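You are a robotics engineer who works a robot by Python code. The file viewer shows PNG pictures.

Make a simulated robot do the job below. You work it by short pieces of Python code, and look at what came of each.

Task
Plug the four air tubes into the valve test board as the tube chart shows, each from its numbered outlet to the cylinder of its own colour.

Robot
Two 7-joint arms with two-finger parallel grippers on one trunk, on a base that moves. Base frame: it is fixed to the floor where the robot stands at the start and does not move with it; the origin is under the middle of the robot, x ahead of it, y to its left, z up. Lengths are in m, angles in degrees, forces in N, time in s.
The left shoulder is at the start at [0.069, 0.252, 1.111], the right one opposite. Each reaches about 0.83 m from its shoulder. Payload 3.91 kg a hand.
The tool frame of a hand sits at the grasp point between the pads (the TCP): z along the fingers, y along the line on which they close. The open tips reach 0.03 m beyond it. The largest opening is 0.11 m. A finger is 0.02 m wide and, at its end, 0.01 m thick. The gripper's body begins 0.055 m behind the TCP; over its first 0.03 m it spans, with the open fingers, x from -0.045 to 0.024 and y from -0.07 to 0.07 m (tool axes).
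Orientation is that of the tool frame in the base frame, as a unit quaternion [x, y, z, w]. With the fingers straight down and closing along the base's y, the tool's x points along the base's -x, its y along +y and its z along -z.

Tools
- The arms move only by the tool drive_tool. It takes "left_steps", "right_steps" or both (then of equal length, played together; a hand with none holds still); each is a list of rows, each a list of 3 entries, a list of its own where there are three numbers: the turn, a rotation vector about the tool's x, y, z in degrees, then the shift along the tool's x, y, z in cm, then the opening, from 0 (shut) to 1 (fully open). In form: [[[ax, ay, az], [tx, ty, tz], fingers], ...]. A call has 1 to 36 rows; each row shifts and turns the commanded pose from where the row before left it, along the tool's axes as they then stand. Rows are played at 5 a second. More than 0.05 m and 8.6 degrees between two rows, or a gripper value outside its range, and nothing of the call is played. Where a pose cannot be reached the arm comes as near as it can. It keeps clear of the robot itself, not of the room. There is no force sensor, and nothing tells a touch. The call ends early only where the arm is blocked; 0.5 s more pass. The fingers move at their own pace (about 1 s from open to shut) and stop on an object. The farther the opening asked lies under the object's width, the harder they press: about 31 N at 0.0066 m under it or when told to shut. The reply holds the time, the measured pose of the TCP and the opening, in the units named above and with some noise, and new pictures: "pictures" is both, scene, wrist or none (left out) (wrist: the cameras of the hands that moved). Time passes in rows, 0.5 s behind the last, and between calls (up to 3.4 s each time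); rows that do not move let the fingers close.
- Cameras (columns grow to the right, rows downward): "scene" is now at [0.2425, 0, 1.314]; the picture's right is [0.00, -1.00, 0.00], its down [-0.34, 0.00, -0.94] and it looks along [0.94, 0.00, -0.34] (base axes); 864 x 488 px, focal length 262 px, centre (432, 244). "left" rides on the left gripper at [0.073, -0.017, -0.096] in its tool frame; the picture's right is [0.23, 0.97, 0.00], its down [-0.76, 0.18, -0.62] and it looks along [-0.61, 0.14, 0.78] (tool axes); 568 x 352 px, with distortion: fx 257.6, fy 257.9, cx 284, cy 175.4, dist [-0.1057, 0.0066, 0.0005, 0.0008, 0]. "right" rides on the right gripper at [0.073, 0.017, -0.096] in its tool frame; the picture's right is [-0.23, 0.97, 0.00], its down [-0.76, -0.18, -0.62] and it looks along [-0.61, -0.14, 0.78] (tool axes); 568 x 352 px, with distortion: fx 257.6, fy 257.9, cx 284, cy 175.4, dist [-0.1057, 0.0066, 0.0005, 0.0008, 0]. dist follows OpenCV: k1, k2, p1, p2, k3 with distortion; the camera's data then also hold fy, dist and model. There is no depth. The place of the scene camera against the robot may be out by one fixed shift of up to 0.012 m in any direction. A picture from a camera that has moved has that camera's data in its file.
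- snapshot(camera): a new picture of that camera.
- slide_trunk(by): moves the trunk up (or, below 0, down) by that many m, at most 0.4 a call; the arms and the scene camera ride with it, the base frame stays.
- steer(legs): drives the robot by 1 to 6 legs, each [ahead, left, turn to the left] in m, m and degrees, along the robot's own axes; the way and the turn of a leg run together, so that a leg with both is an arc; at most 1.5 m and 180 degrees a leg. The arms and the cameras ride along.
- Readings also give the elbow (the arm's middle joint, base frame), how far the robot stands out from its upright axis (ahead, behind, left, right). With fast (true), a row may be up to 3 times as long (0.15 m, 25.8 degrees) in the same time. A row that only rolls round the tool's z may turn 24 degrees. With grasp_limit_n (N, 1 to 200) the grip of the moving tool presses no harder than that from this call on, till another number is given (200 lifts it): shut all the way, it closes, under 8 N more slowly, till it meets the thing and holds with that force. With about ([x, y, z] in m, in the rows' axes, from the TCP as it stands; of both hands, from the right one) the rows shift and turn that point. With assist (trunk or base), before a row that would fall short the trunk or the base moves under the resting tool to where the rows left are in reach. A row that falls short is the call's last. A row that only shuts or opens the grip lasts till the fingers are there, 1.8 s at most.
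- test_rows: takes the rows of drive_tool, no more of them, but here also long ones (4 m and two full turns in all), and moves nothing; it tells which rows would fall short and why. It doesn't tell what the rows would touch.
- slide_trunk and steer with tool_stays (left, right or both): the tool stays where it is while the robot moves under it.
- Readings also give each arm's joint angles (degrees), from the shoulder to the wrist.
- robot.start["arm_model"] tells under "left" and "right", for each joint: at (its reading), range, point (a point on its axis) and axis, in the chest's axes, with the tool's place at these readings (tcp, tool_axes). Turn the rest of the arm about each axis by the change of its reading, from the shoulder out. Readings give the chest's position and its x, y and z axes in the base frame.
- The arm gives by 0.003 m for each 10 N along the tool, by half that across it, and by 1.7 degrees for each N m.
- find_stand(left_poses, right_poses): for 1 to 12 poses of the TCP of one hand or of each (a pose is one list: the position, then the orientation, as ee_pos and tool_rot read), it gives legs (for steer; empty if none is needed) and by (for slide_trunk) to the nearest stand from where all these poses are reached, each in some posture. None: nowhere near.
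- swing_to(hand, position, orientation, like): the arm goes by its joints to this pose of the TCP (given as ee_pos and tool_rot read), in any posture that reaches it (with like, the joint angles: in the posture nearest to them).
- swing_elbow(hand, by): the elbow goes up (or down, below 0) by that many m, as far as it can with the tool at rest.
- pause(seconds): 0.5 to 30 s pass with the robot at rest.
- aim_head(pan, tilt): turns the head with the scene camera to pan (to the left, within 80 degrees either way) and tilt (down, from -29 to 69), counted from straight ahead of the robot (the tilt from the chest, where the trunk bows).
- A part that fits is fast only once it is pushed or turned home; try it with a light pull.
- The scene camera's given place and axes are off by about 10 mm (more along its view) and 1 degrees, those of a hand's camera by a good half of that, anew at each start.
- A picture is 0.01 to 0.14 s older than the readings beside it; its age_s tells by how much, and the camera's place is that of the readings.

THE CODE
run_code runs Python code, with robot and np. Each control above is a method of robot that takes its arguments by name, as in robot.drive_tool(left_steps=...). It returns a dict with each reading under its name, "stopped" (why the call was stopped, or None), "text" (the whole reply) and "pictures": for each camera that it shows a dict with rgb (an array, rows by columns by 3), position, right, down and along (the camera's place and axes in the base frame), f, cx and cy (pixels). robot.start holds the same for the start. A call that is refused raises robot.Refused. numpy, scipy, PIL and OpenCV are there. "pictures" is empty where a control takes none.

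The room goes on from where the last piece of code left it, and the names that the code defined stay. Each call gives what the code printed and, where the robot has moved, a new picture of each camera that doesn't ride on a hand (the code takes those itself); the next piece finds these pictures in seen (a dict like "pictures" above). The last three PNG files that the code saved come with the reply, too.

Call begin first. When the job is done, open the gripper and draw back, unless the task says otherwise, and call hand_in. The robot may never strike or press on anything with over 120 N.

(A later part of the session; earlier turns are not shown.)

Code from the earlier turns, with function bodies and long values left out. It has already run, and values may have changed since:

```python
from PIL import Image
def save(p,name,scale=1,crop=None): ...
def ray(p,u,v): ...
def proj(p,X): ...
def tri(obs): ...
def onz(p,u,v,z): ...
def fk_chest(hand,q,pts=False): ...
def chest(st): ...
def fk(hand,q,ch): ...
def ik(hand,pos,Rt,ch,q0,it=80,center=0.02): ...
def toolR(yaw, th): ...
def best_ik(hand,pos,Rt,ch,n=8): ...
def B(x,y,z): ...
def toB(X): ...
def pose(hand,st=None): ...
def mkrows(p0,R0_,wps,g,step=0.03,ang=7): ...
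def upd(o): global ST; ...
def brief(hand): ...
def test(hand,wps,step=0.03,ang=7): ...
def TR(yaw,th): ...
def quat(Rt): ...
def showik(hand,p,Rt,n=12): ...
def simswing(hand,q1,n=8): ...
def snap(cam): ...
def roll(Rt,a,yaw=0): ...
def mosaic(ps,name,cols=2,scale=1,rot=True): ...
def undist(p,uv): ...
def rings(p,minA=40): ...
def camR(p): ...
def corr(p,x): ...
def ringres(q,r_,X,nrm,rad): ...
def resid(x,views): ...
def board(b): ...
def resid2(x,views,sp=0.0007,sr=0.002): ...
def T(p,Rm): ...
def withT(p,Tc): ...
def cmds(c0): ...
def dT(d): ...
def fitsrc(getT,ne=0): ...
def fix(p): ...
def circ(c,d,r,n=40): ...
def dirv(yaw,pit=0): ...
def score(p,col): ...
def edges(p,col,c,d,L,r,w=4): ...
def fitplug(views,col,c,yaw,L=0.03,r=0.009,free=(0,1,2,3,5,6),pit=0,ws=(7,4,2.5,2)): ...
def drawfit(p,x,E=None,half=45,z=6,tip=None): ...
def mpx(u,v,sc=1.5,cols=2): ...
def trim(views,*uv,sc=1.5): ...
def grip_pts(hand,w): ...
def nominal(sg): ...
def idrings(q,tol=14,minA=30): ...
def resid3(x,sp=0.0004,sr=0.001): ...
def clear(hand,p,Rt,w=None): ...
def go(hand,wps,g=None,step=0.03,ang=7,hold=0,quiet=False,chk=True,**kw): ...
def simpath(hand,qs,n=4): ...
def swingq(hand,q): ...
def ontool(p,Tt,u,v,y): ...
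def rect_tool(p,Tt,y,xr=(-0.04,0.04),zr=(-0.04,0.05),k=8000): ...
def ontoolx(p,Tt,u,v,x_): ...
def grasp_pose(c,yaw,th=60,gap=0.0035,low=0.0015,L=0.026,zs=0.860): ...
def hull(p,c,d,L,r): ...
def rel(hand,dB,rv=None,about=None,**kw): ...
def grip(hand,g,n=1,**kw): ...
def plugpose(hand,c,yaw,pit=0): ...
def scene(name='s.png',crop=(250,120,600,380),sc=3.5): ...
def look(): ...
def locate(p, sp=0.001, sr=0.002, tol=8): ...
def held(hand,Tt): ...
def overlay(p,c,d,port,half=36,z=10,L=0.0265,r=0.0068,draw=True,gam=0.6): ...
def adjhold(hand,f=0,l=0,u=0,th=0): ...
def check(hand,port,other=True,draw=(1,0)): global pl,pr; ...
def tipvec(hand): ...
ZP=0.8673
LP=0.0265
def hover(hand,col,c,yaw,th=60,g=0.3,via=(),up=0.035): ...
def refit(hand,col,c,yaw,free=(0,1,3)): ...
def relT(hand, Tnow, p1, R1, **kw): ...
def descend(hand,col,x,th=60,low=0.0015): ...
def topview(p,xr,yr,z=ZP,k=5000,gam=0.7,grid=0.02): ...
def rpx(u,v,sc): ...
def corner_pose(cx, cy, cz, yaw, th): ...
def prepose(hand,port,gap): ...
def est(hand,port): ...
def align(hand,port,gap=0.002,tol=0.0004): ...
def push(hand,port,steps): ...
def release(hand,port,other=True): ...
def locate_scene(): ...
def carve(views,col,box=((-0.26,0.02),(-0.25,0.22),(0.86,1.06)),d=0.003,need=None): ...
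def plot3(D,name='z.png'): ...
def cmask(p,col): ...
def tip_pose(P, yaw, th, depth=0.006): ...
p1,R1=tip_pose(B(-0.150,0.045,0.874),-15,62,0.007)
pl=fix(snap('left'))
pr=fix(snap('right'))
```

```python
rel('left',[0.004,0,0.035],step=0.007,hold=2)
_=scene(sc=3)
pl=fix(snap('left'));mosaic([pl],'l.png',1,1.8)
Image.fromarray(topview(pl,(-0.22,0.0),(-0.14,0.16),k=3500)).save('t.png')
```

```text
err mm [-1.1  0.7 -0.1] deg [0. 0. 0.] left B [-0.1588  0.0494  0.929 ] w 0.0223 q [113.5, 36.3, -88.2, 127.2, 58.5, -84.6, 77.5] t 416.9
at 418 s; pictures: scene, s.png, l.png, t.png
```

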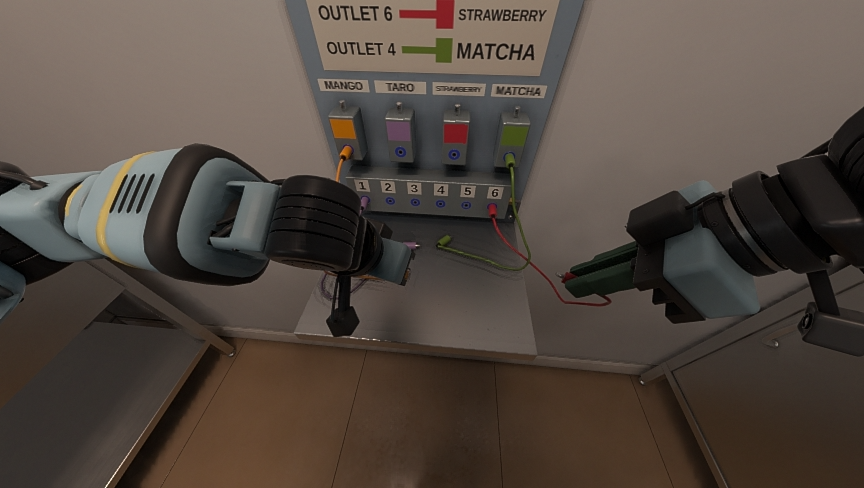

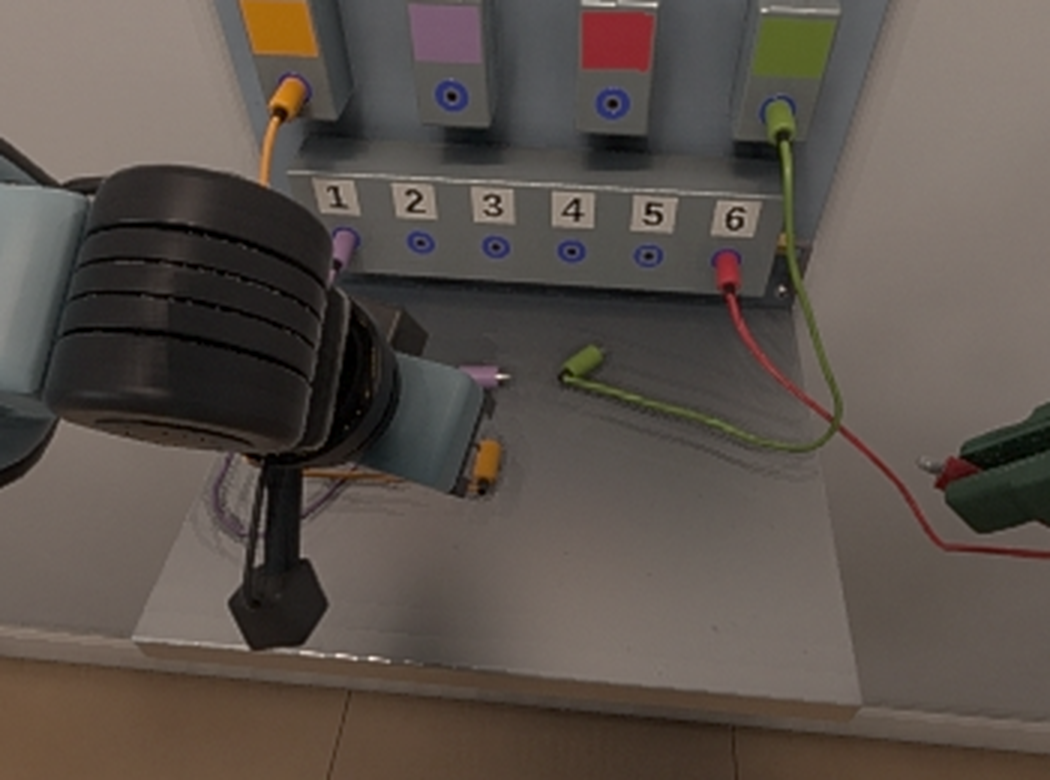

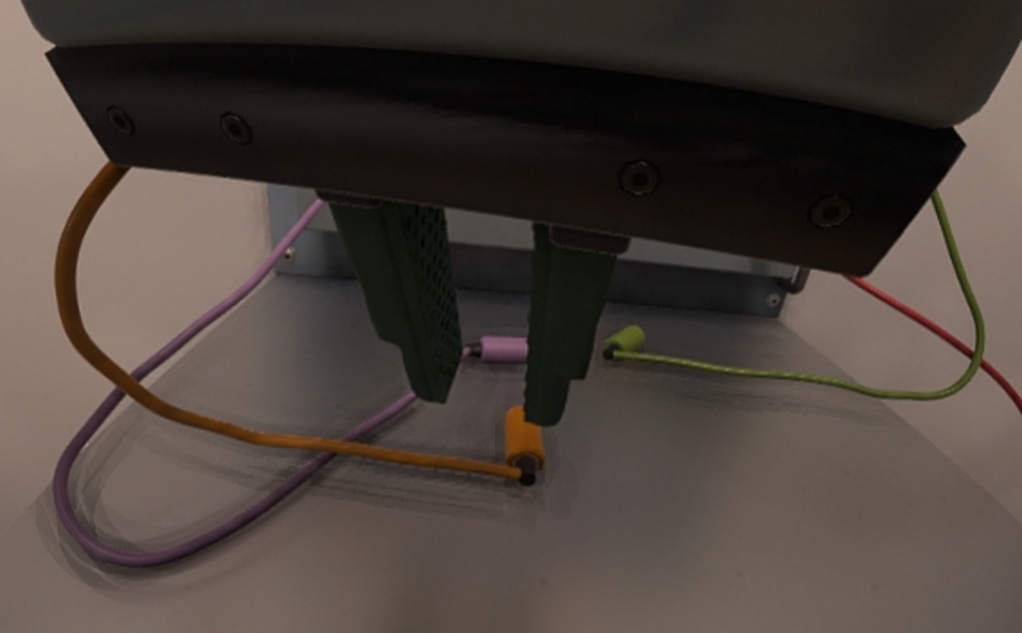

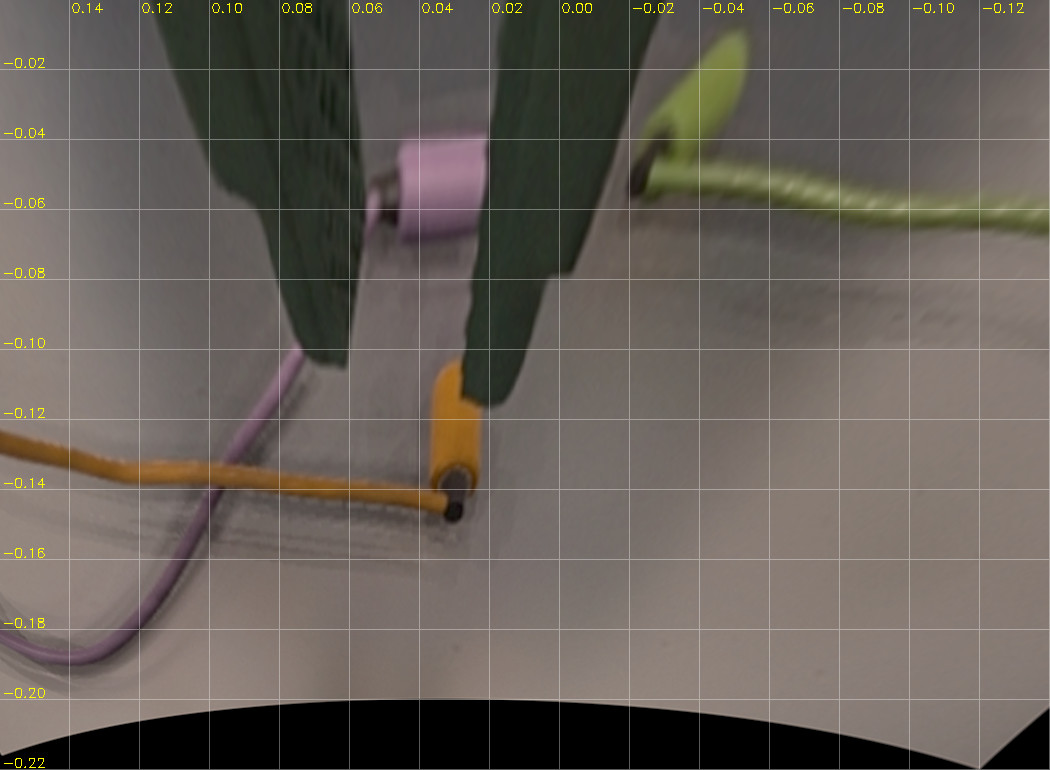

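```python
c=B(-0.124,0.030,ZP)
gp=grasp_pose(c,0,th=60,L=LP)
go('left',[(gp[0]+[0,0,0.03],gp[1])],g=0.24,step=0.015,hold=2)
x,p=refit('left','o',c,0)
```

```text
err mm [-0.5 -0.8 -0.2] deg [-0.21  0.09  0.  ] left B [-0.1384  0.0292  0.9223] w 0.0263 q [112.2, 27.9, -88.5, 120.2, 54.5, -92.6, 91.6] t 422.5
plug [-0.124   0.03    0.8673] yaw 0.0 res 0.0 0
at 423 s; pictures: scene, l.png
```

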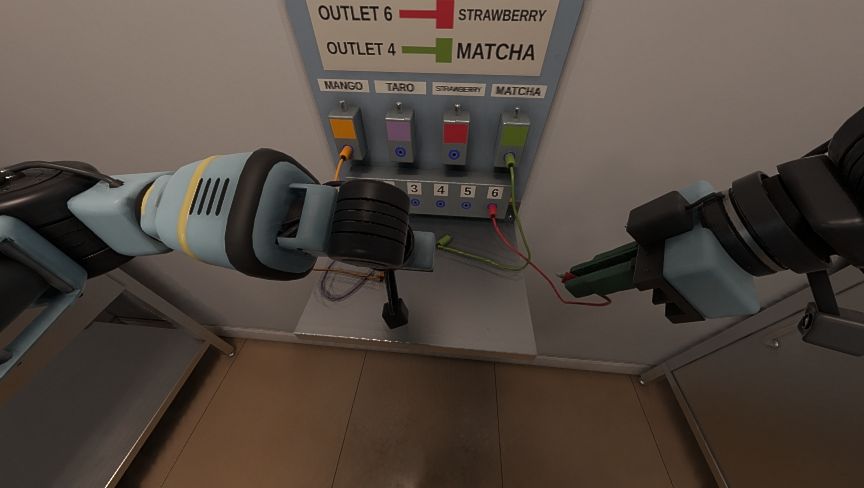

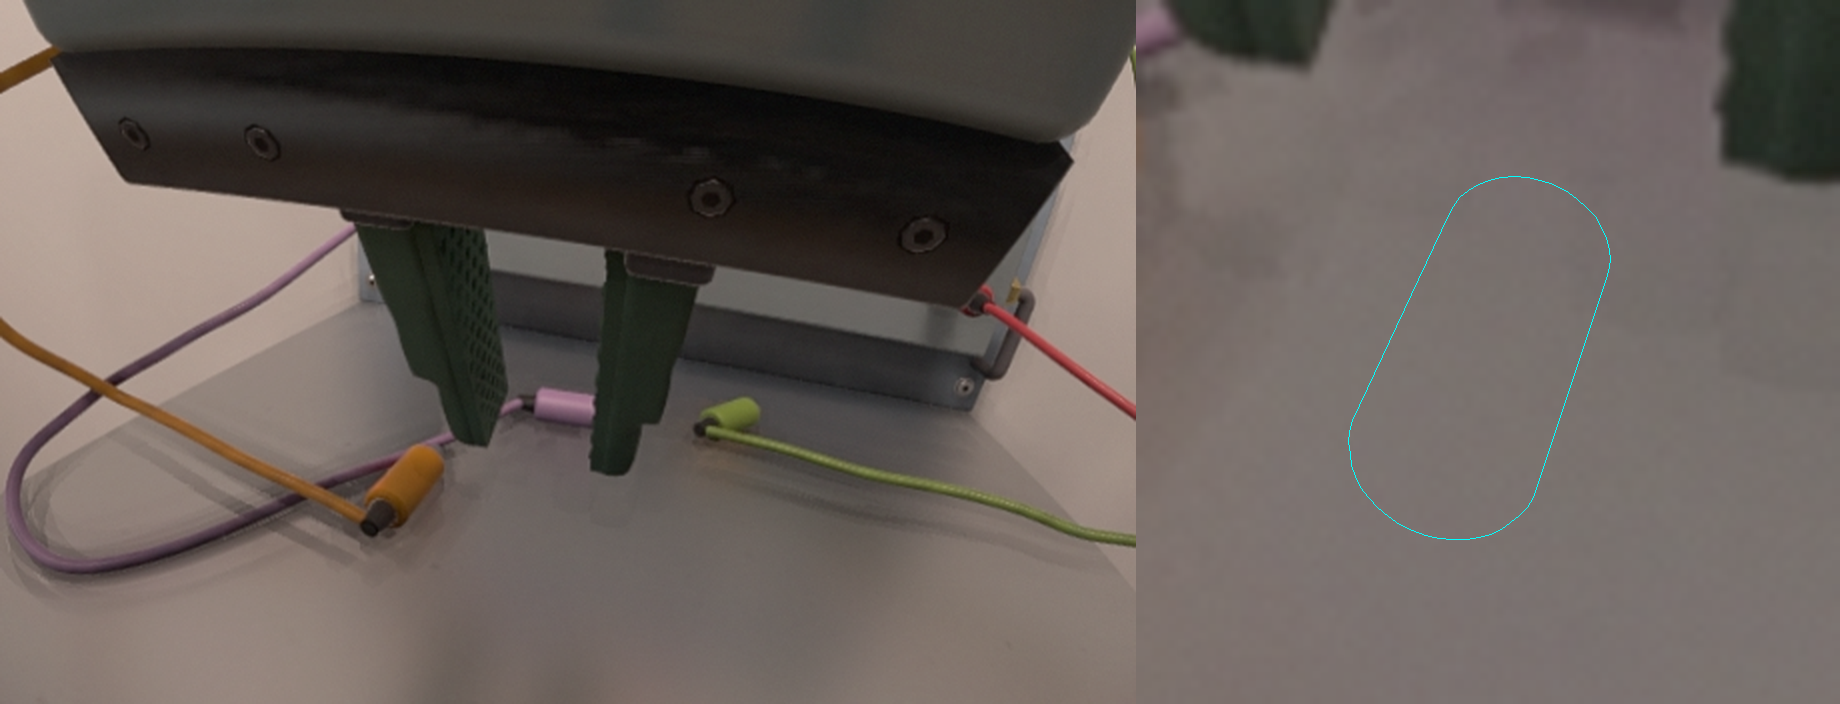

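```python
pl=fix(snap('left'));mosaic([pl],'l.png',1,1.8)
Image.fromarray(topview(pl,(-0.20,-0.02),(-0.06,0.20),k=4000)).save('t.png')
```

```text
at 423 s; pictures: l.png, t.png
```

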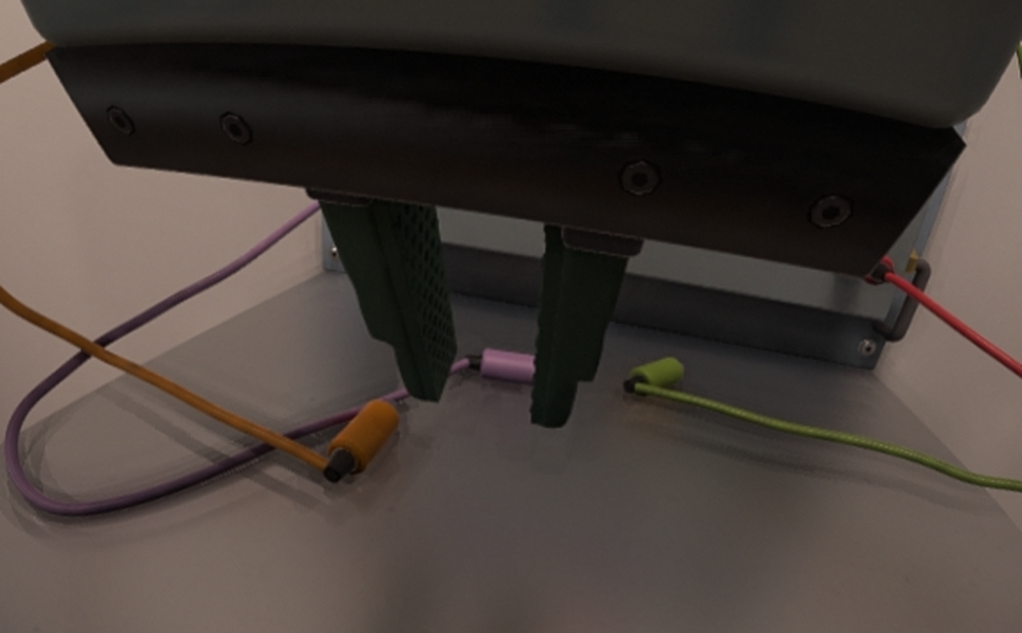

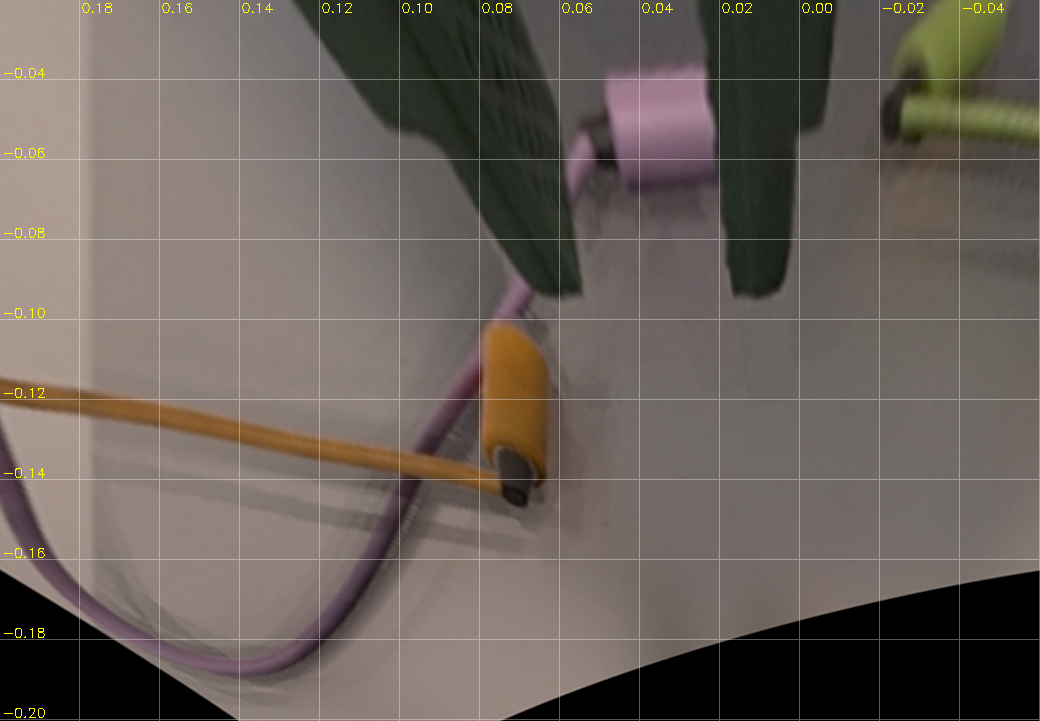

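```python
c=B(-0.123,0.070,ZP)
gp=grasp_pose(c,-3,th=60,L=LP)
go('left',[(gp[0]+[0,0,0.024],gp[1])],g=0.2,step=0.015,hold=2)
x,p=refit('left','o',c,-3)
```

```text
err mm [ 1.9 -0.9  0.9] deg [ 0.61 -0.12 -0.39] left B [-0.1349  0.0698  0.9174] w 0.0223 q [112.5, 36.3, -89.8, 124.3, 53.8, -88.0, 85.5] t 423.8
plug [-0.1246  0.0702  0.8673] yaw -1.6 res 0.34 68
at 424 s; pictures: scene, l.png
```

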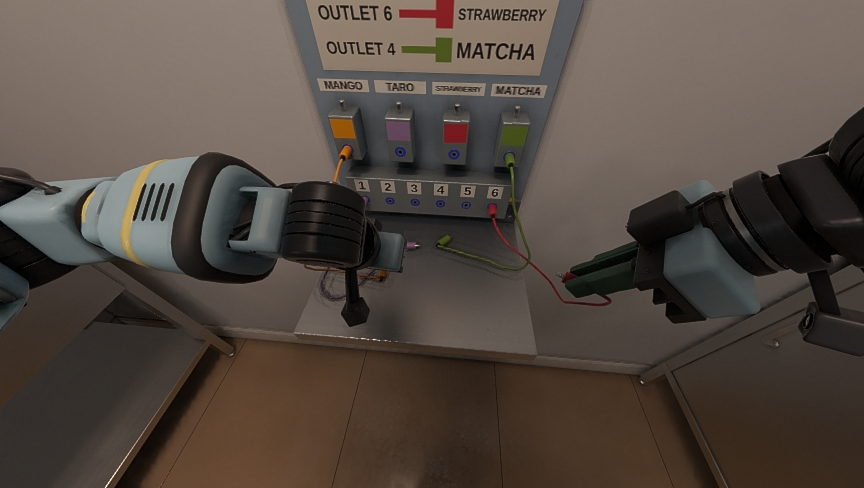

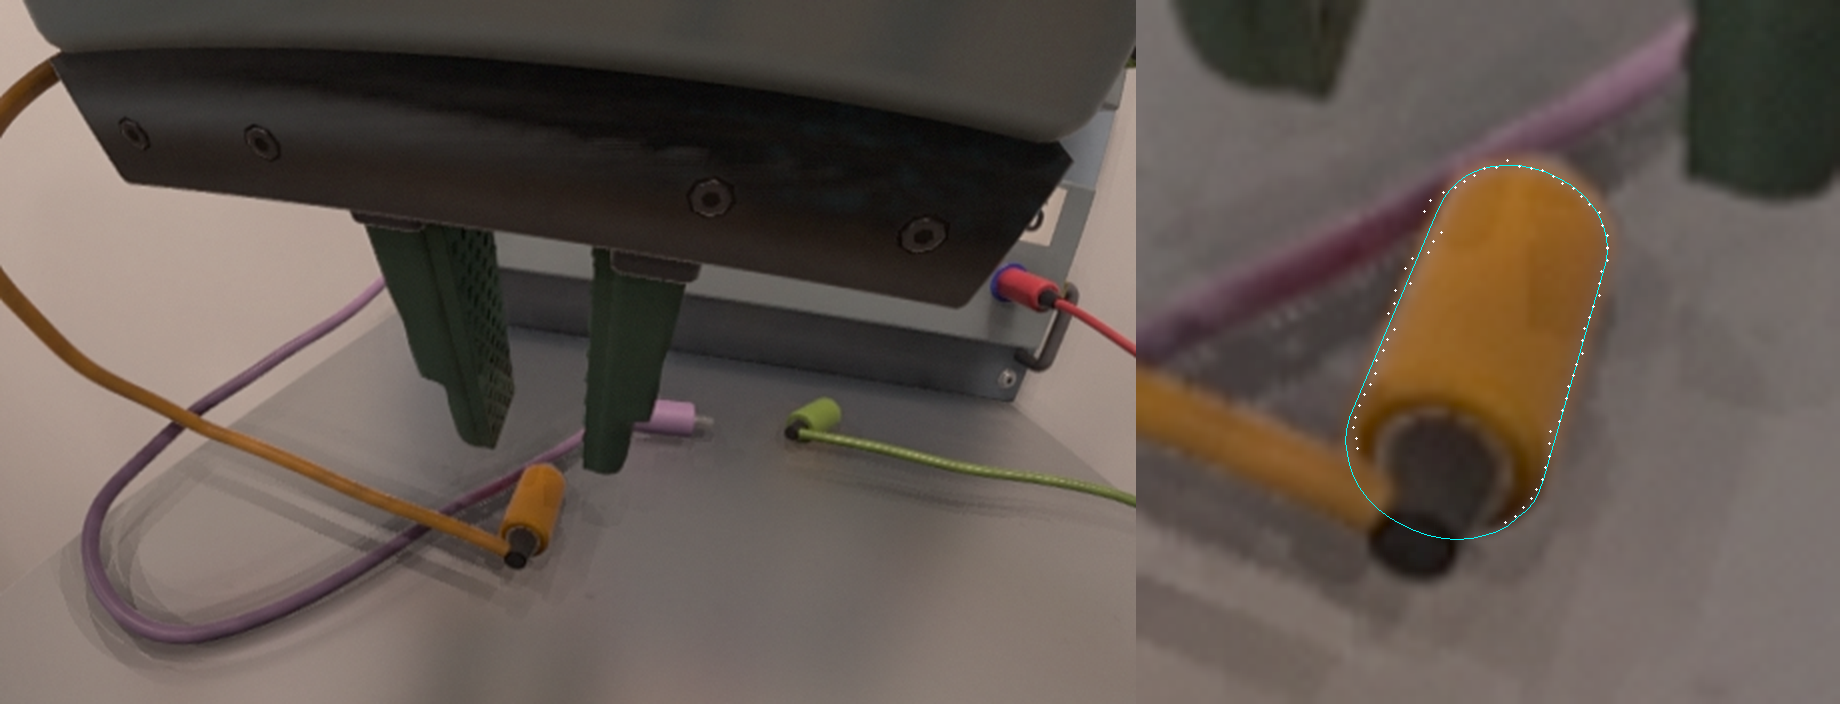

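```python
x=descend('left','o',x)
```

```text
err mm [-0.1 -0.2  0.3] deg [-0.06  0.17  0.09] left B [-0.1386  0.0704  0.8968] w 0.0223 q [110.0, 36.1, -90.9, 124.2, 51.0, -87.8, 88.0] t 424.8
plug [-0.1233  0.071   0.8673] yaw -2.1 res 0.3 65
 err mm [-0.1  0.4  0.2] deg [-0.22 -0.17  0.11] left B [-0.1371  0.0717  0.8919] w 0.0223 q [109.3, 36.6, -91.1, 123.9, 50.1, -86.7, 87.4] t 425.7
plug [-0.1231  0.0718  0.8673] yaw -1.8 res 0.27 68
in tool [0.0006 0.0003 0.0289] wanted [0.0004 0.0008 0.0288]
at 426 s; pictures: scene, l.png
```

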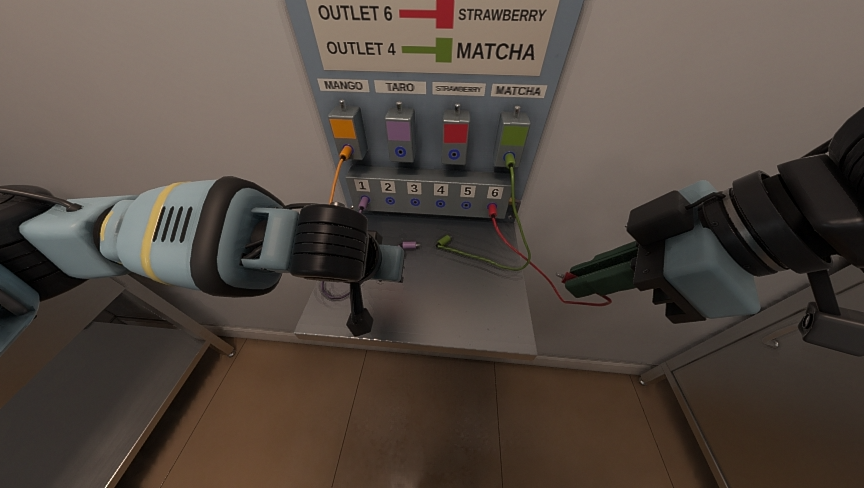

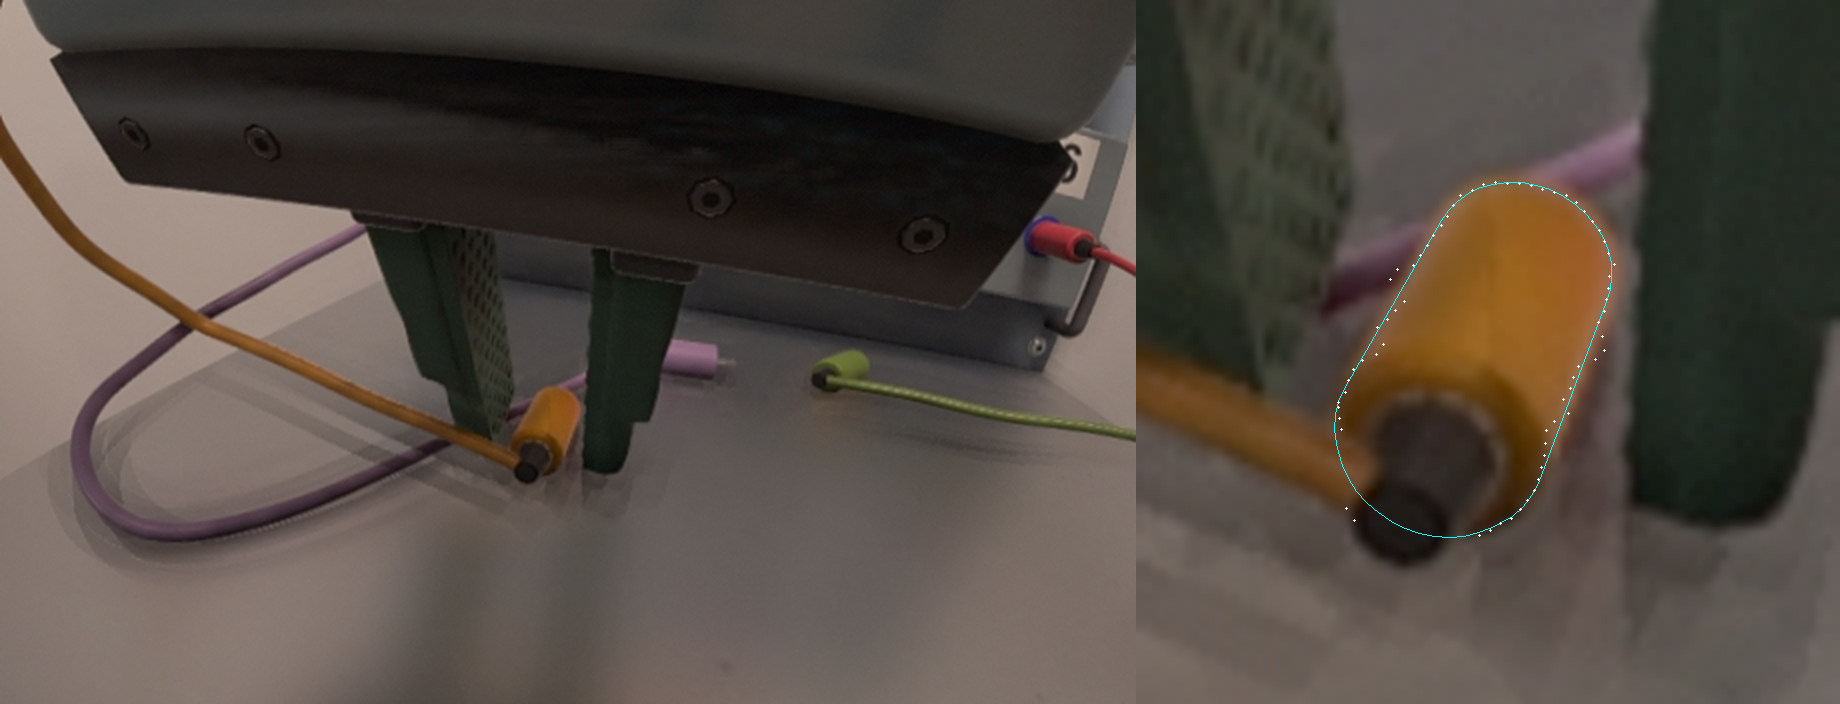

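```python
grip('left',0,2)
rel('left',[-0.008,-0.008,0.004],step=0.005,quiet=True)
rel('left',[0,-0.01,0.03],step=0.01,hold=2)
pl=fix(snap('left'));pr=fix(snap('right'));mosaic([pl,pr],'l.png',2,1.6)
```

```text
left B [-0.1363  0.0722  0.8918] w 0.0121 q [109.3, 36.5, -91.2, 123.8, 50.0, -86.6, 87.4] t 427.9
 err mm [-2.6  1.3  0.9] deg [-0.24  0.07 -0.05] left B [-0.1465  0.0539  0.9257] w 0.0128 q [113.0, 33.5, -88.9, 124.9, 54.9, -90.7, 89.5] t 430.2
at 430 s; pictures: scene, l.png
```

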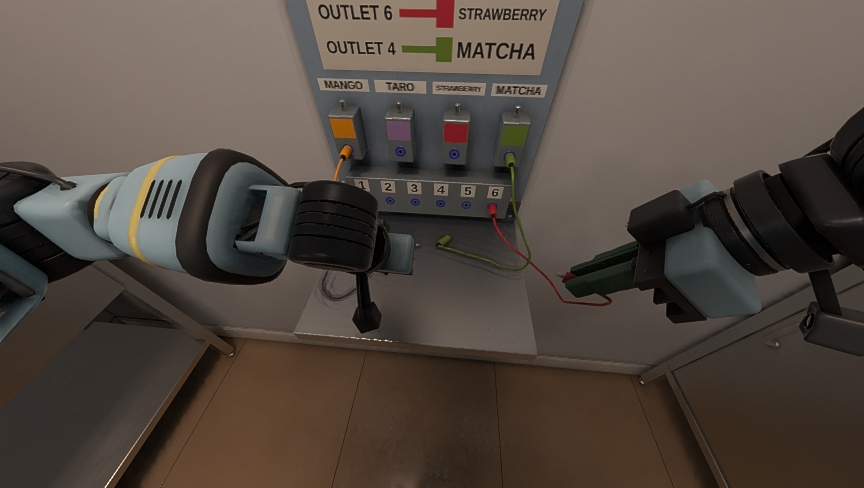

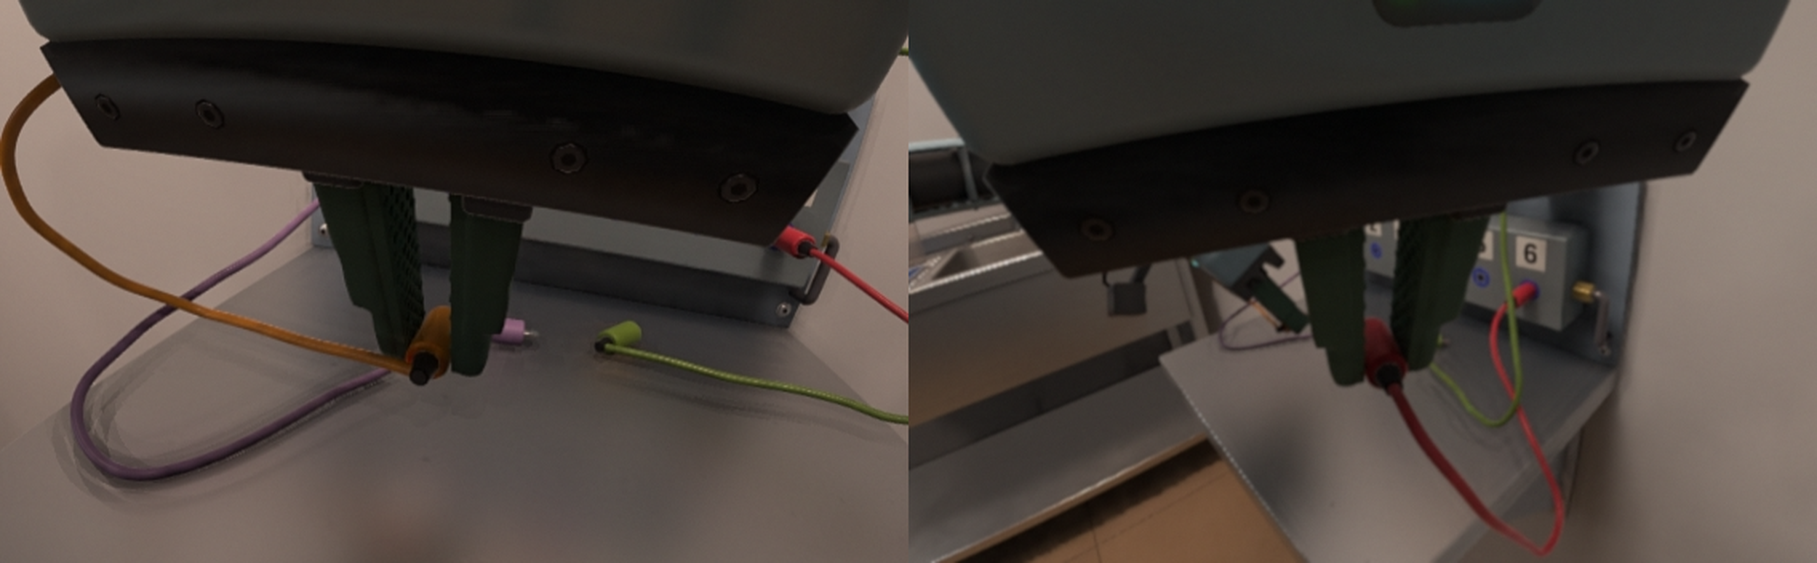

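```python
a=prepose('left','o3',0.05);b=prepose('left','o3',0.014)
print(clear('left',*b))
go('left',[a,b],step=0.01,hold=3)
e,vs=check('left','o3',other=True)
mosaic(vs,'l.png',2,1.6)
```

```text
(27, 70)
 err mm [ 0.9 -0.4 -0.6] deg [-0.23  0.08 -0.35] left B [-0.0492  0.0242  0.9604] w 0.0128 q [116.6, 24.5, -85.7, 101.7, 59.8, -86.9, 77.1] t 433.3
left rings ['o5', 'o4'] shift mm [0.5 0.3 0.1] rot [-0.04  0.01 -0.02] rms 0.17
right rings [] shift mm [0. 0. 0.] rot [0. 0. 0.] rms 0.0
tip-port mm [-12.58  -0.36  -0.16] yaw -0.31 pitch -0.09
at 433 s; pictures: scene, z.png, l.png
```

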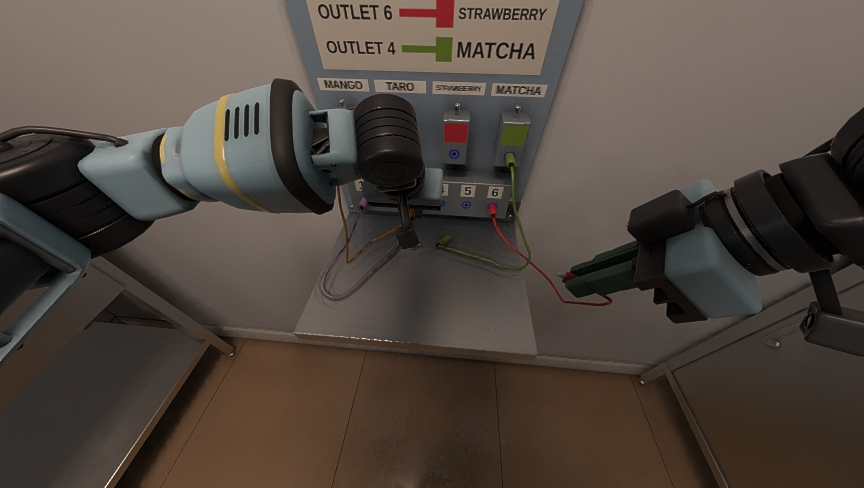

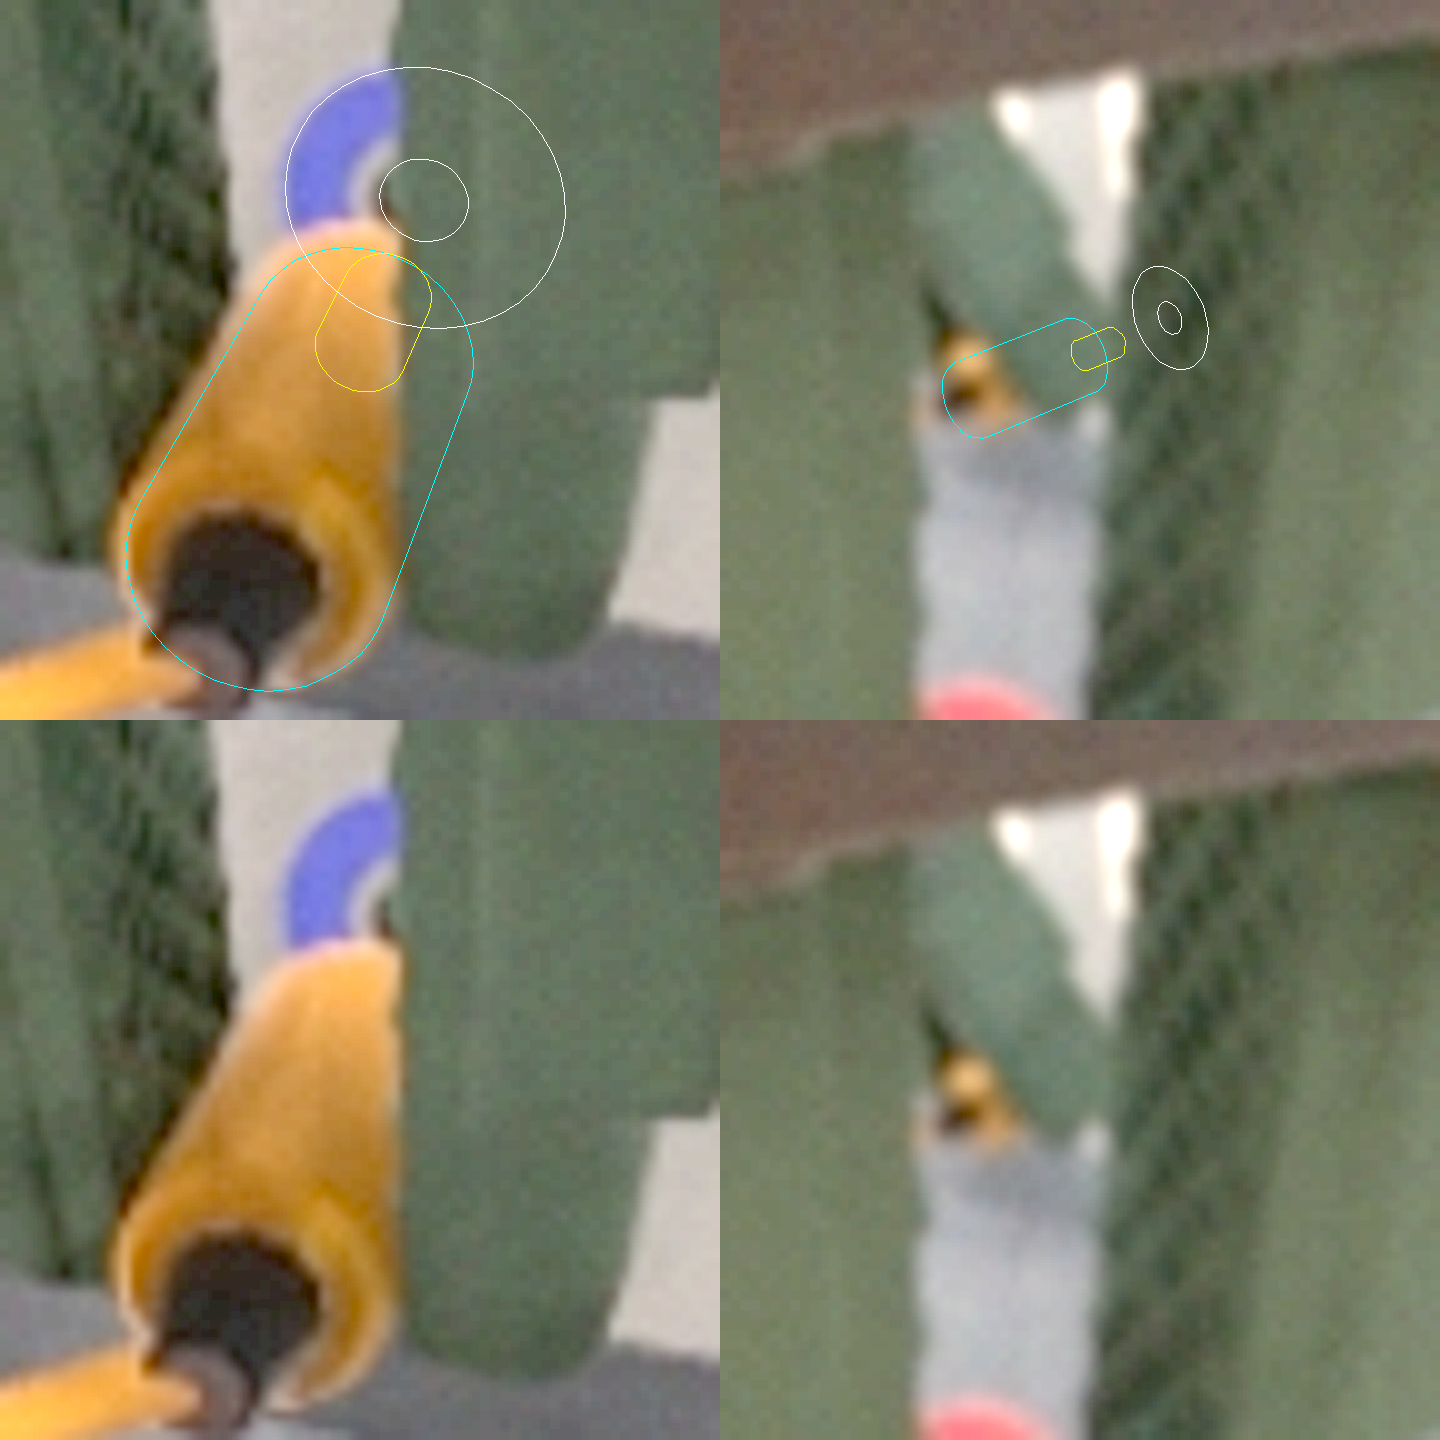

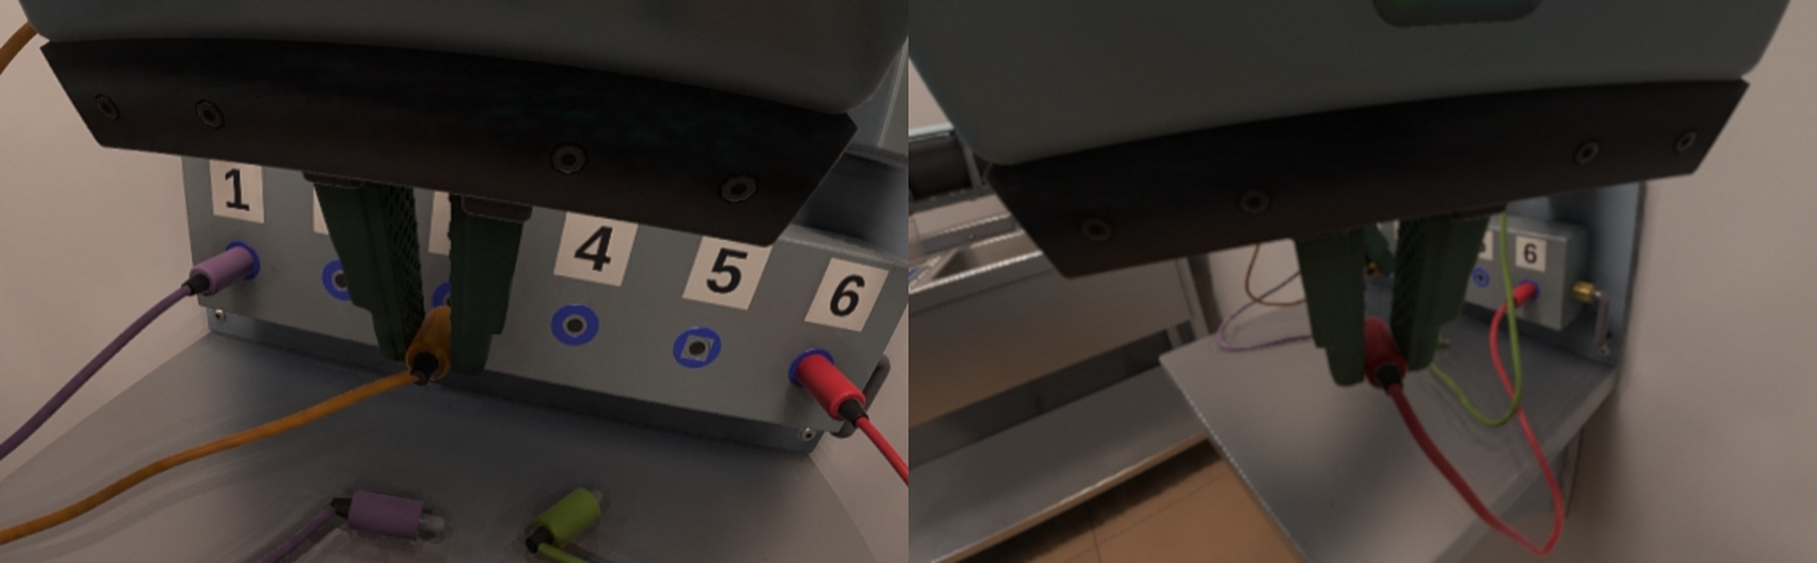

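```python
adjhold('left',u=0.0006,th=1.8)
e,vs=check('left','o3',other=False)
```

```text
left rings ['o5', 'o4'] shift mm [0.5 0.3 0.1] rot [-0.04  0.   -0.01] rms 0.17
tip-port mm [-12.57  -0.36   1.13] yaw -0.31 pitch 1.71
at 433 s; pictures: z.png
```

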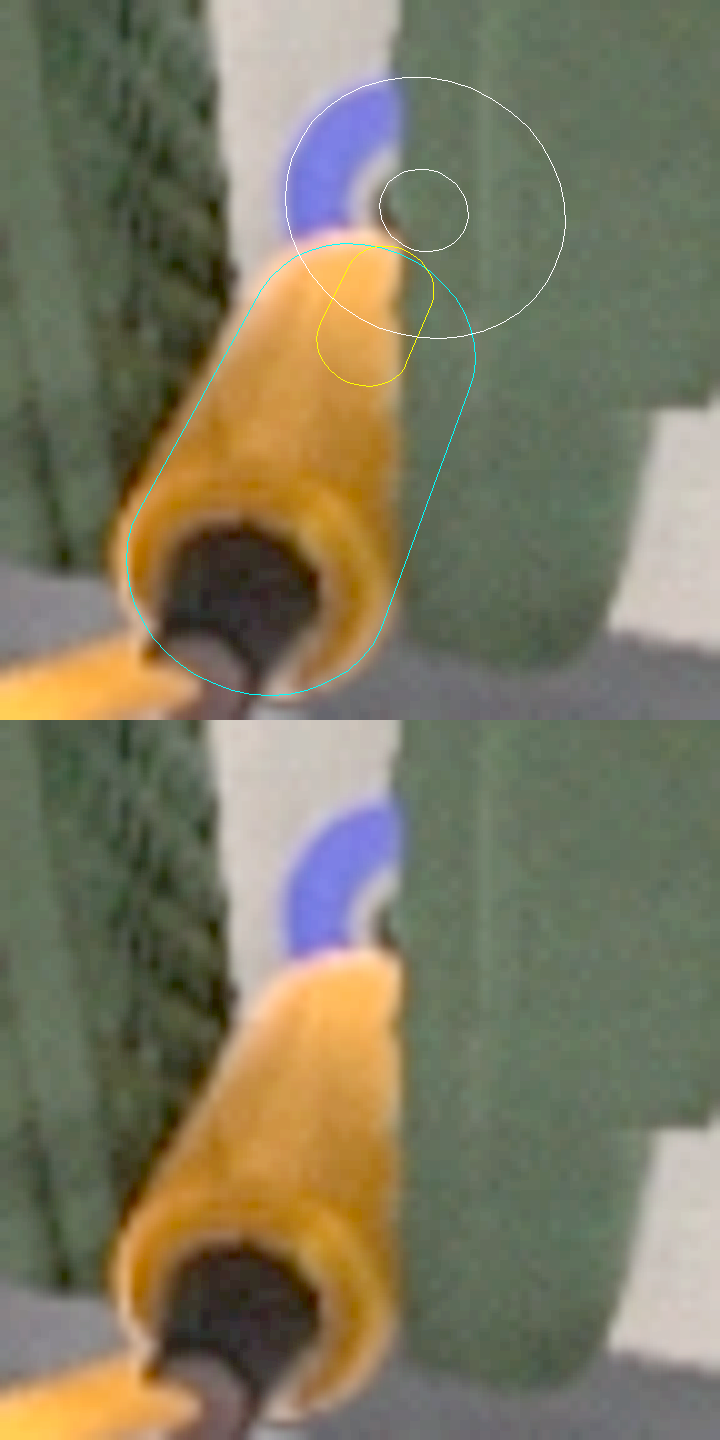

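```python
print(align('left','o3'))
e=push('left','o3',[(0.004,0),(0.003,0),(0.003,0.3)])
e,vs=check('left','o3',other=False)
```

```text
tip mm [-12.56  -0.37   1.14] yaw -0.31 pitch 1.71  ['o5', 'o4']  0.16
  tip mm [-3.51  1.2  -0.29] yaw 0.25 pitch 0.07  ['o5', 'o4']  0.17
  tip mm [-2.48 -0.7  -0.22] yaw 0.27 pitch 0.10  ['o5', 'o4']  0.18
  tip mm [-1.82 -0.36 -0.32] yaw 0.28 pitch 0.10  ['o5', 'o4']  0.16
True
push 0.004  tip mm [ 1.54  0.53 -0.63] yaw 0.23 pitch -0.18  ['o5', 'o4']  0.16
push 0.003  tip mm [ 4.29  0.34 -0.84] yaw 0.27 pitch -0.46  ['o5', 'o4', 'o2']  0.22
push 0.003  tip mm [ 5.44  0.34 -0.85] yaw 0.23 pitch -0.68  ['o5', 'o4', 'o2']  0.2
left rings ['o5', 'o4', 'o2'] shift mm [ 0.2 -0.8 -0.1] rot [0.03 0.03 0.06] rms 0.22
tip-port mm [ 5.44  0.34 -0.85] yaw 0.22 pitch -0.68
at 439 s; pictures: scene, z.png
```

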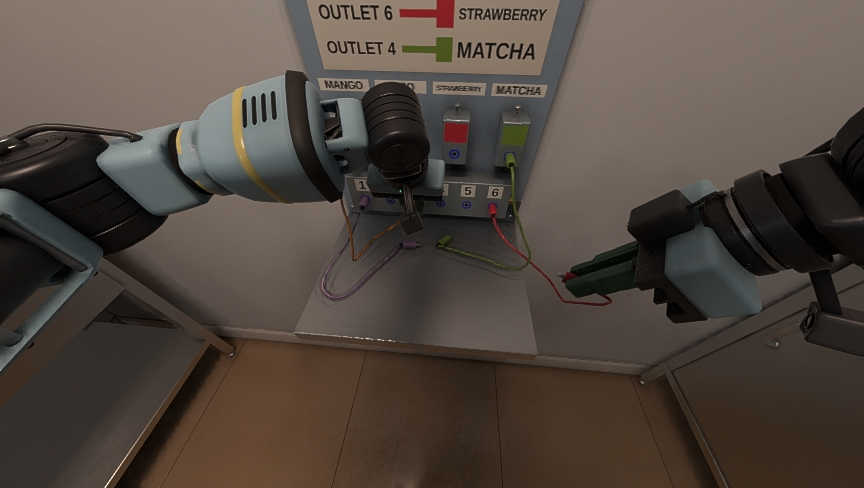

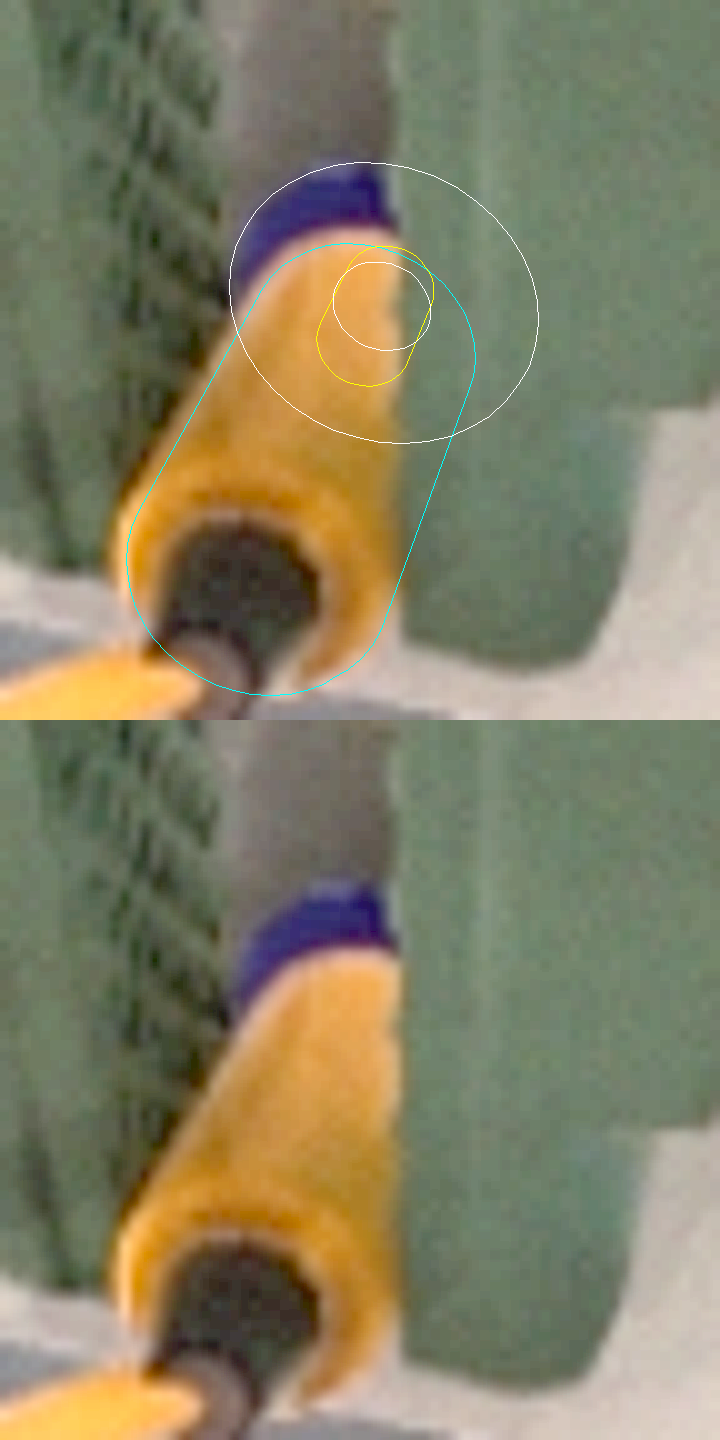

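```python
e=push('left','o3',[(0.003,0.4),(0.003,0.3),(0.003,0)])
e,vs=check('left','o3',other=False)
```

```text
push 0.003  tip mm [ 6.42  0.27 -0.82] yaw 0.40 pitch 0.00  ['o5', 'o4', 'o2']  0.21
push 0.003  tip mm [10.43  0.28 -0.85] yaw 0.40 pitch -0.11  ['o5', 'o4', 'o2']  0.23
push 0.003  tip mm [10.48  0.25 -0.89] yaw 0.24 pitch -0.39  ['o5', 'o4', 'o2']  0.22
left rings ['o5', 'o4', 'o2'] shift mm [ 1.2 -0.1  0.2] rot [0.05 0.04 0.06] rms 0.22
tip-port mm [10.49  0.24 -0.91] yaw 0.24 pitch -0.39
at 442 s; pictures: scene, z.png
```

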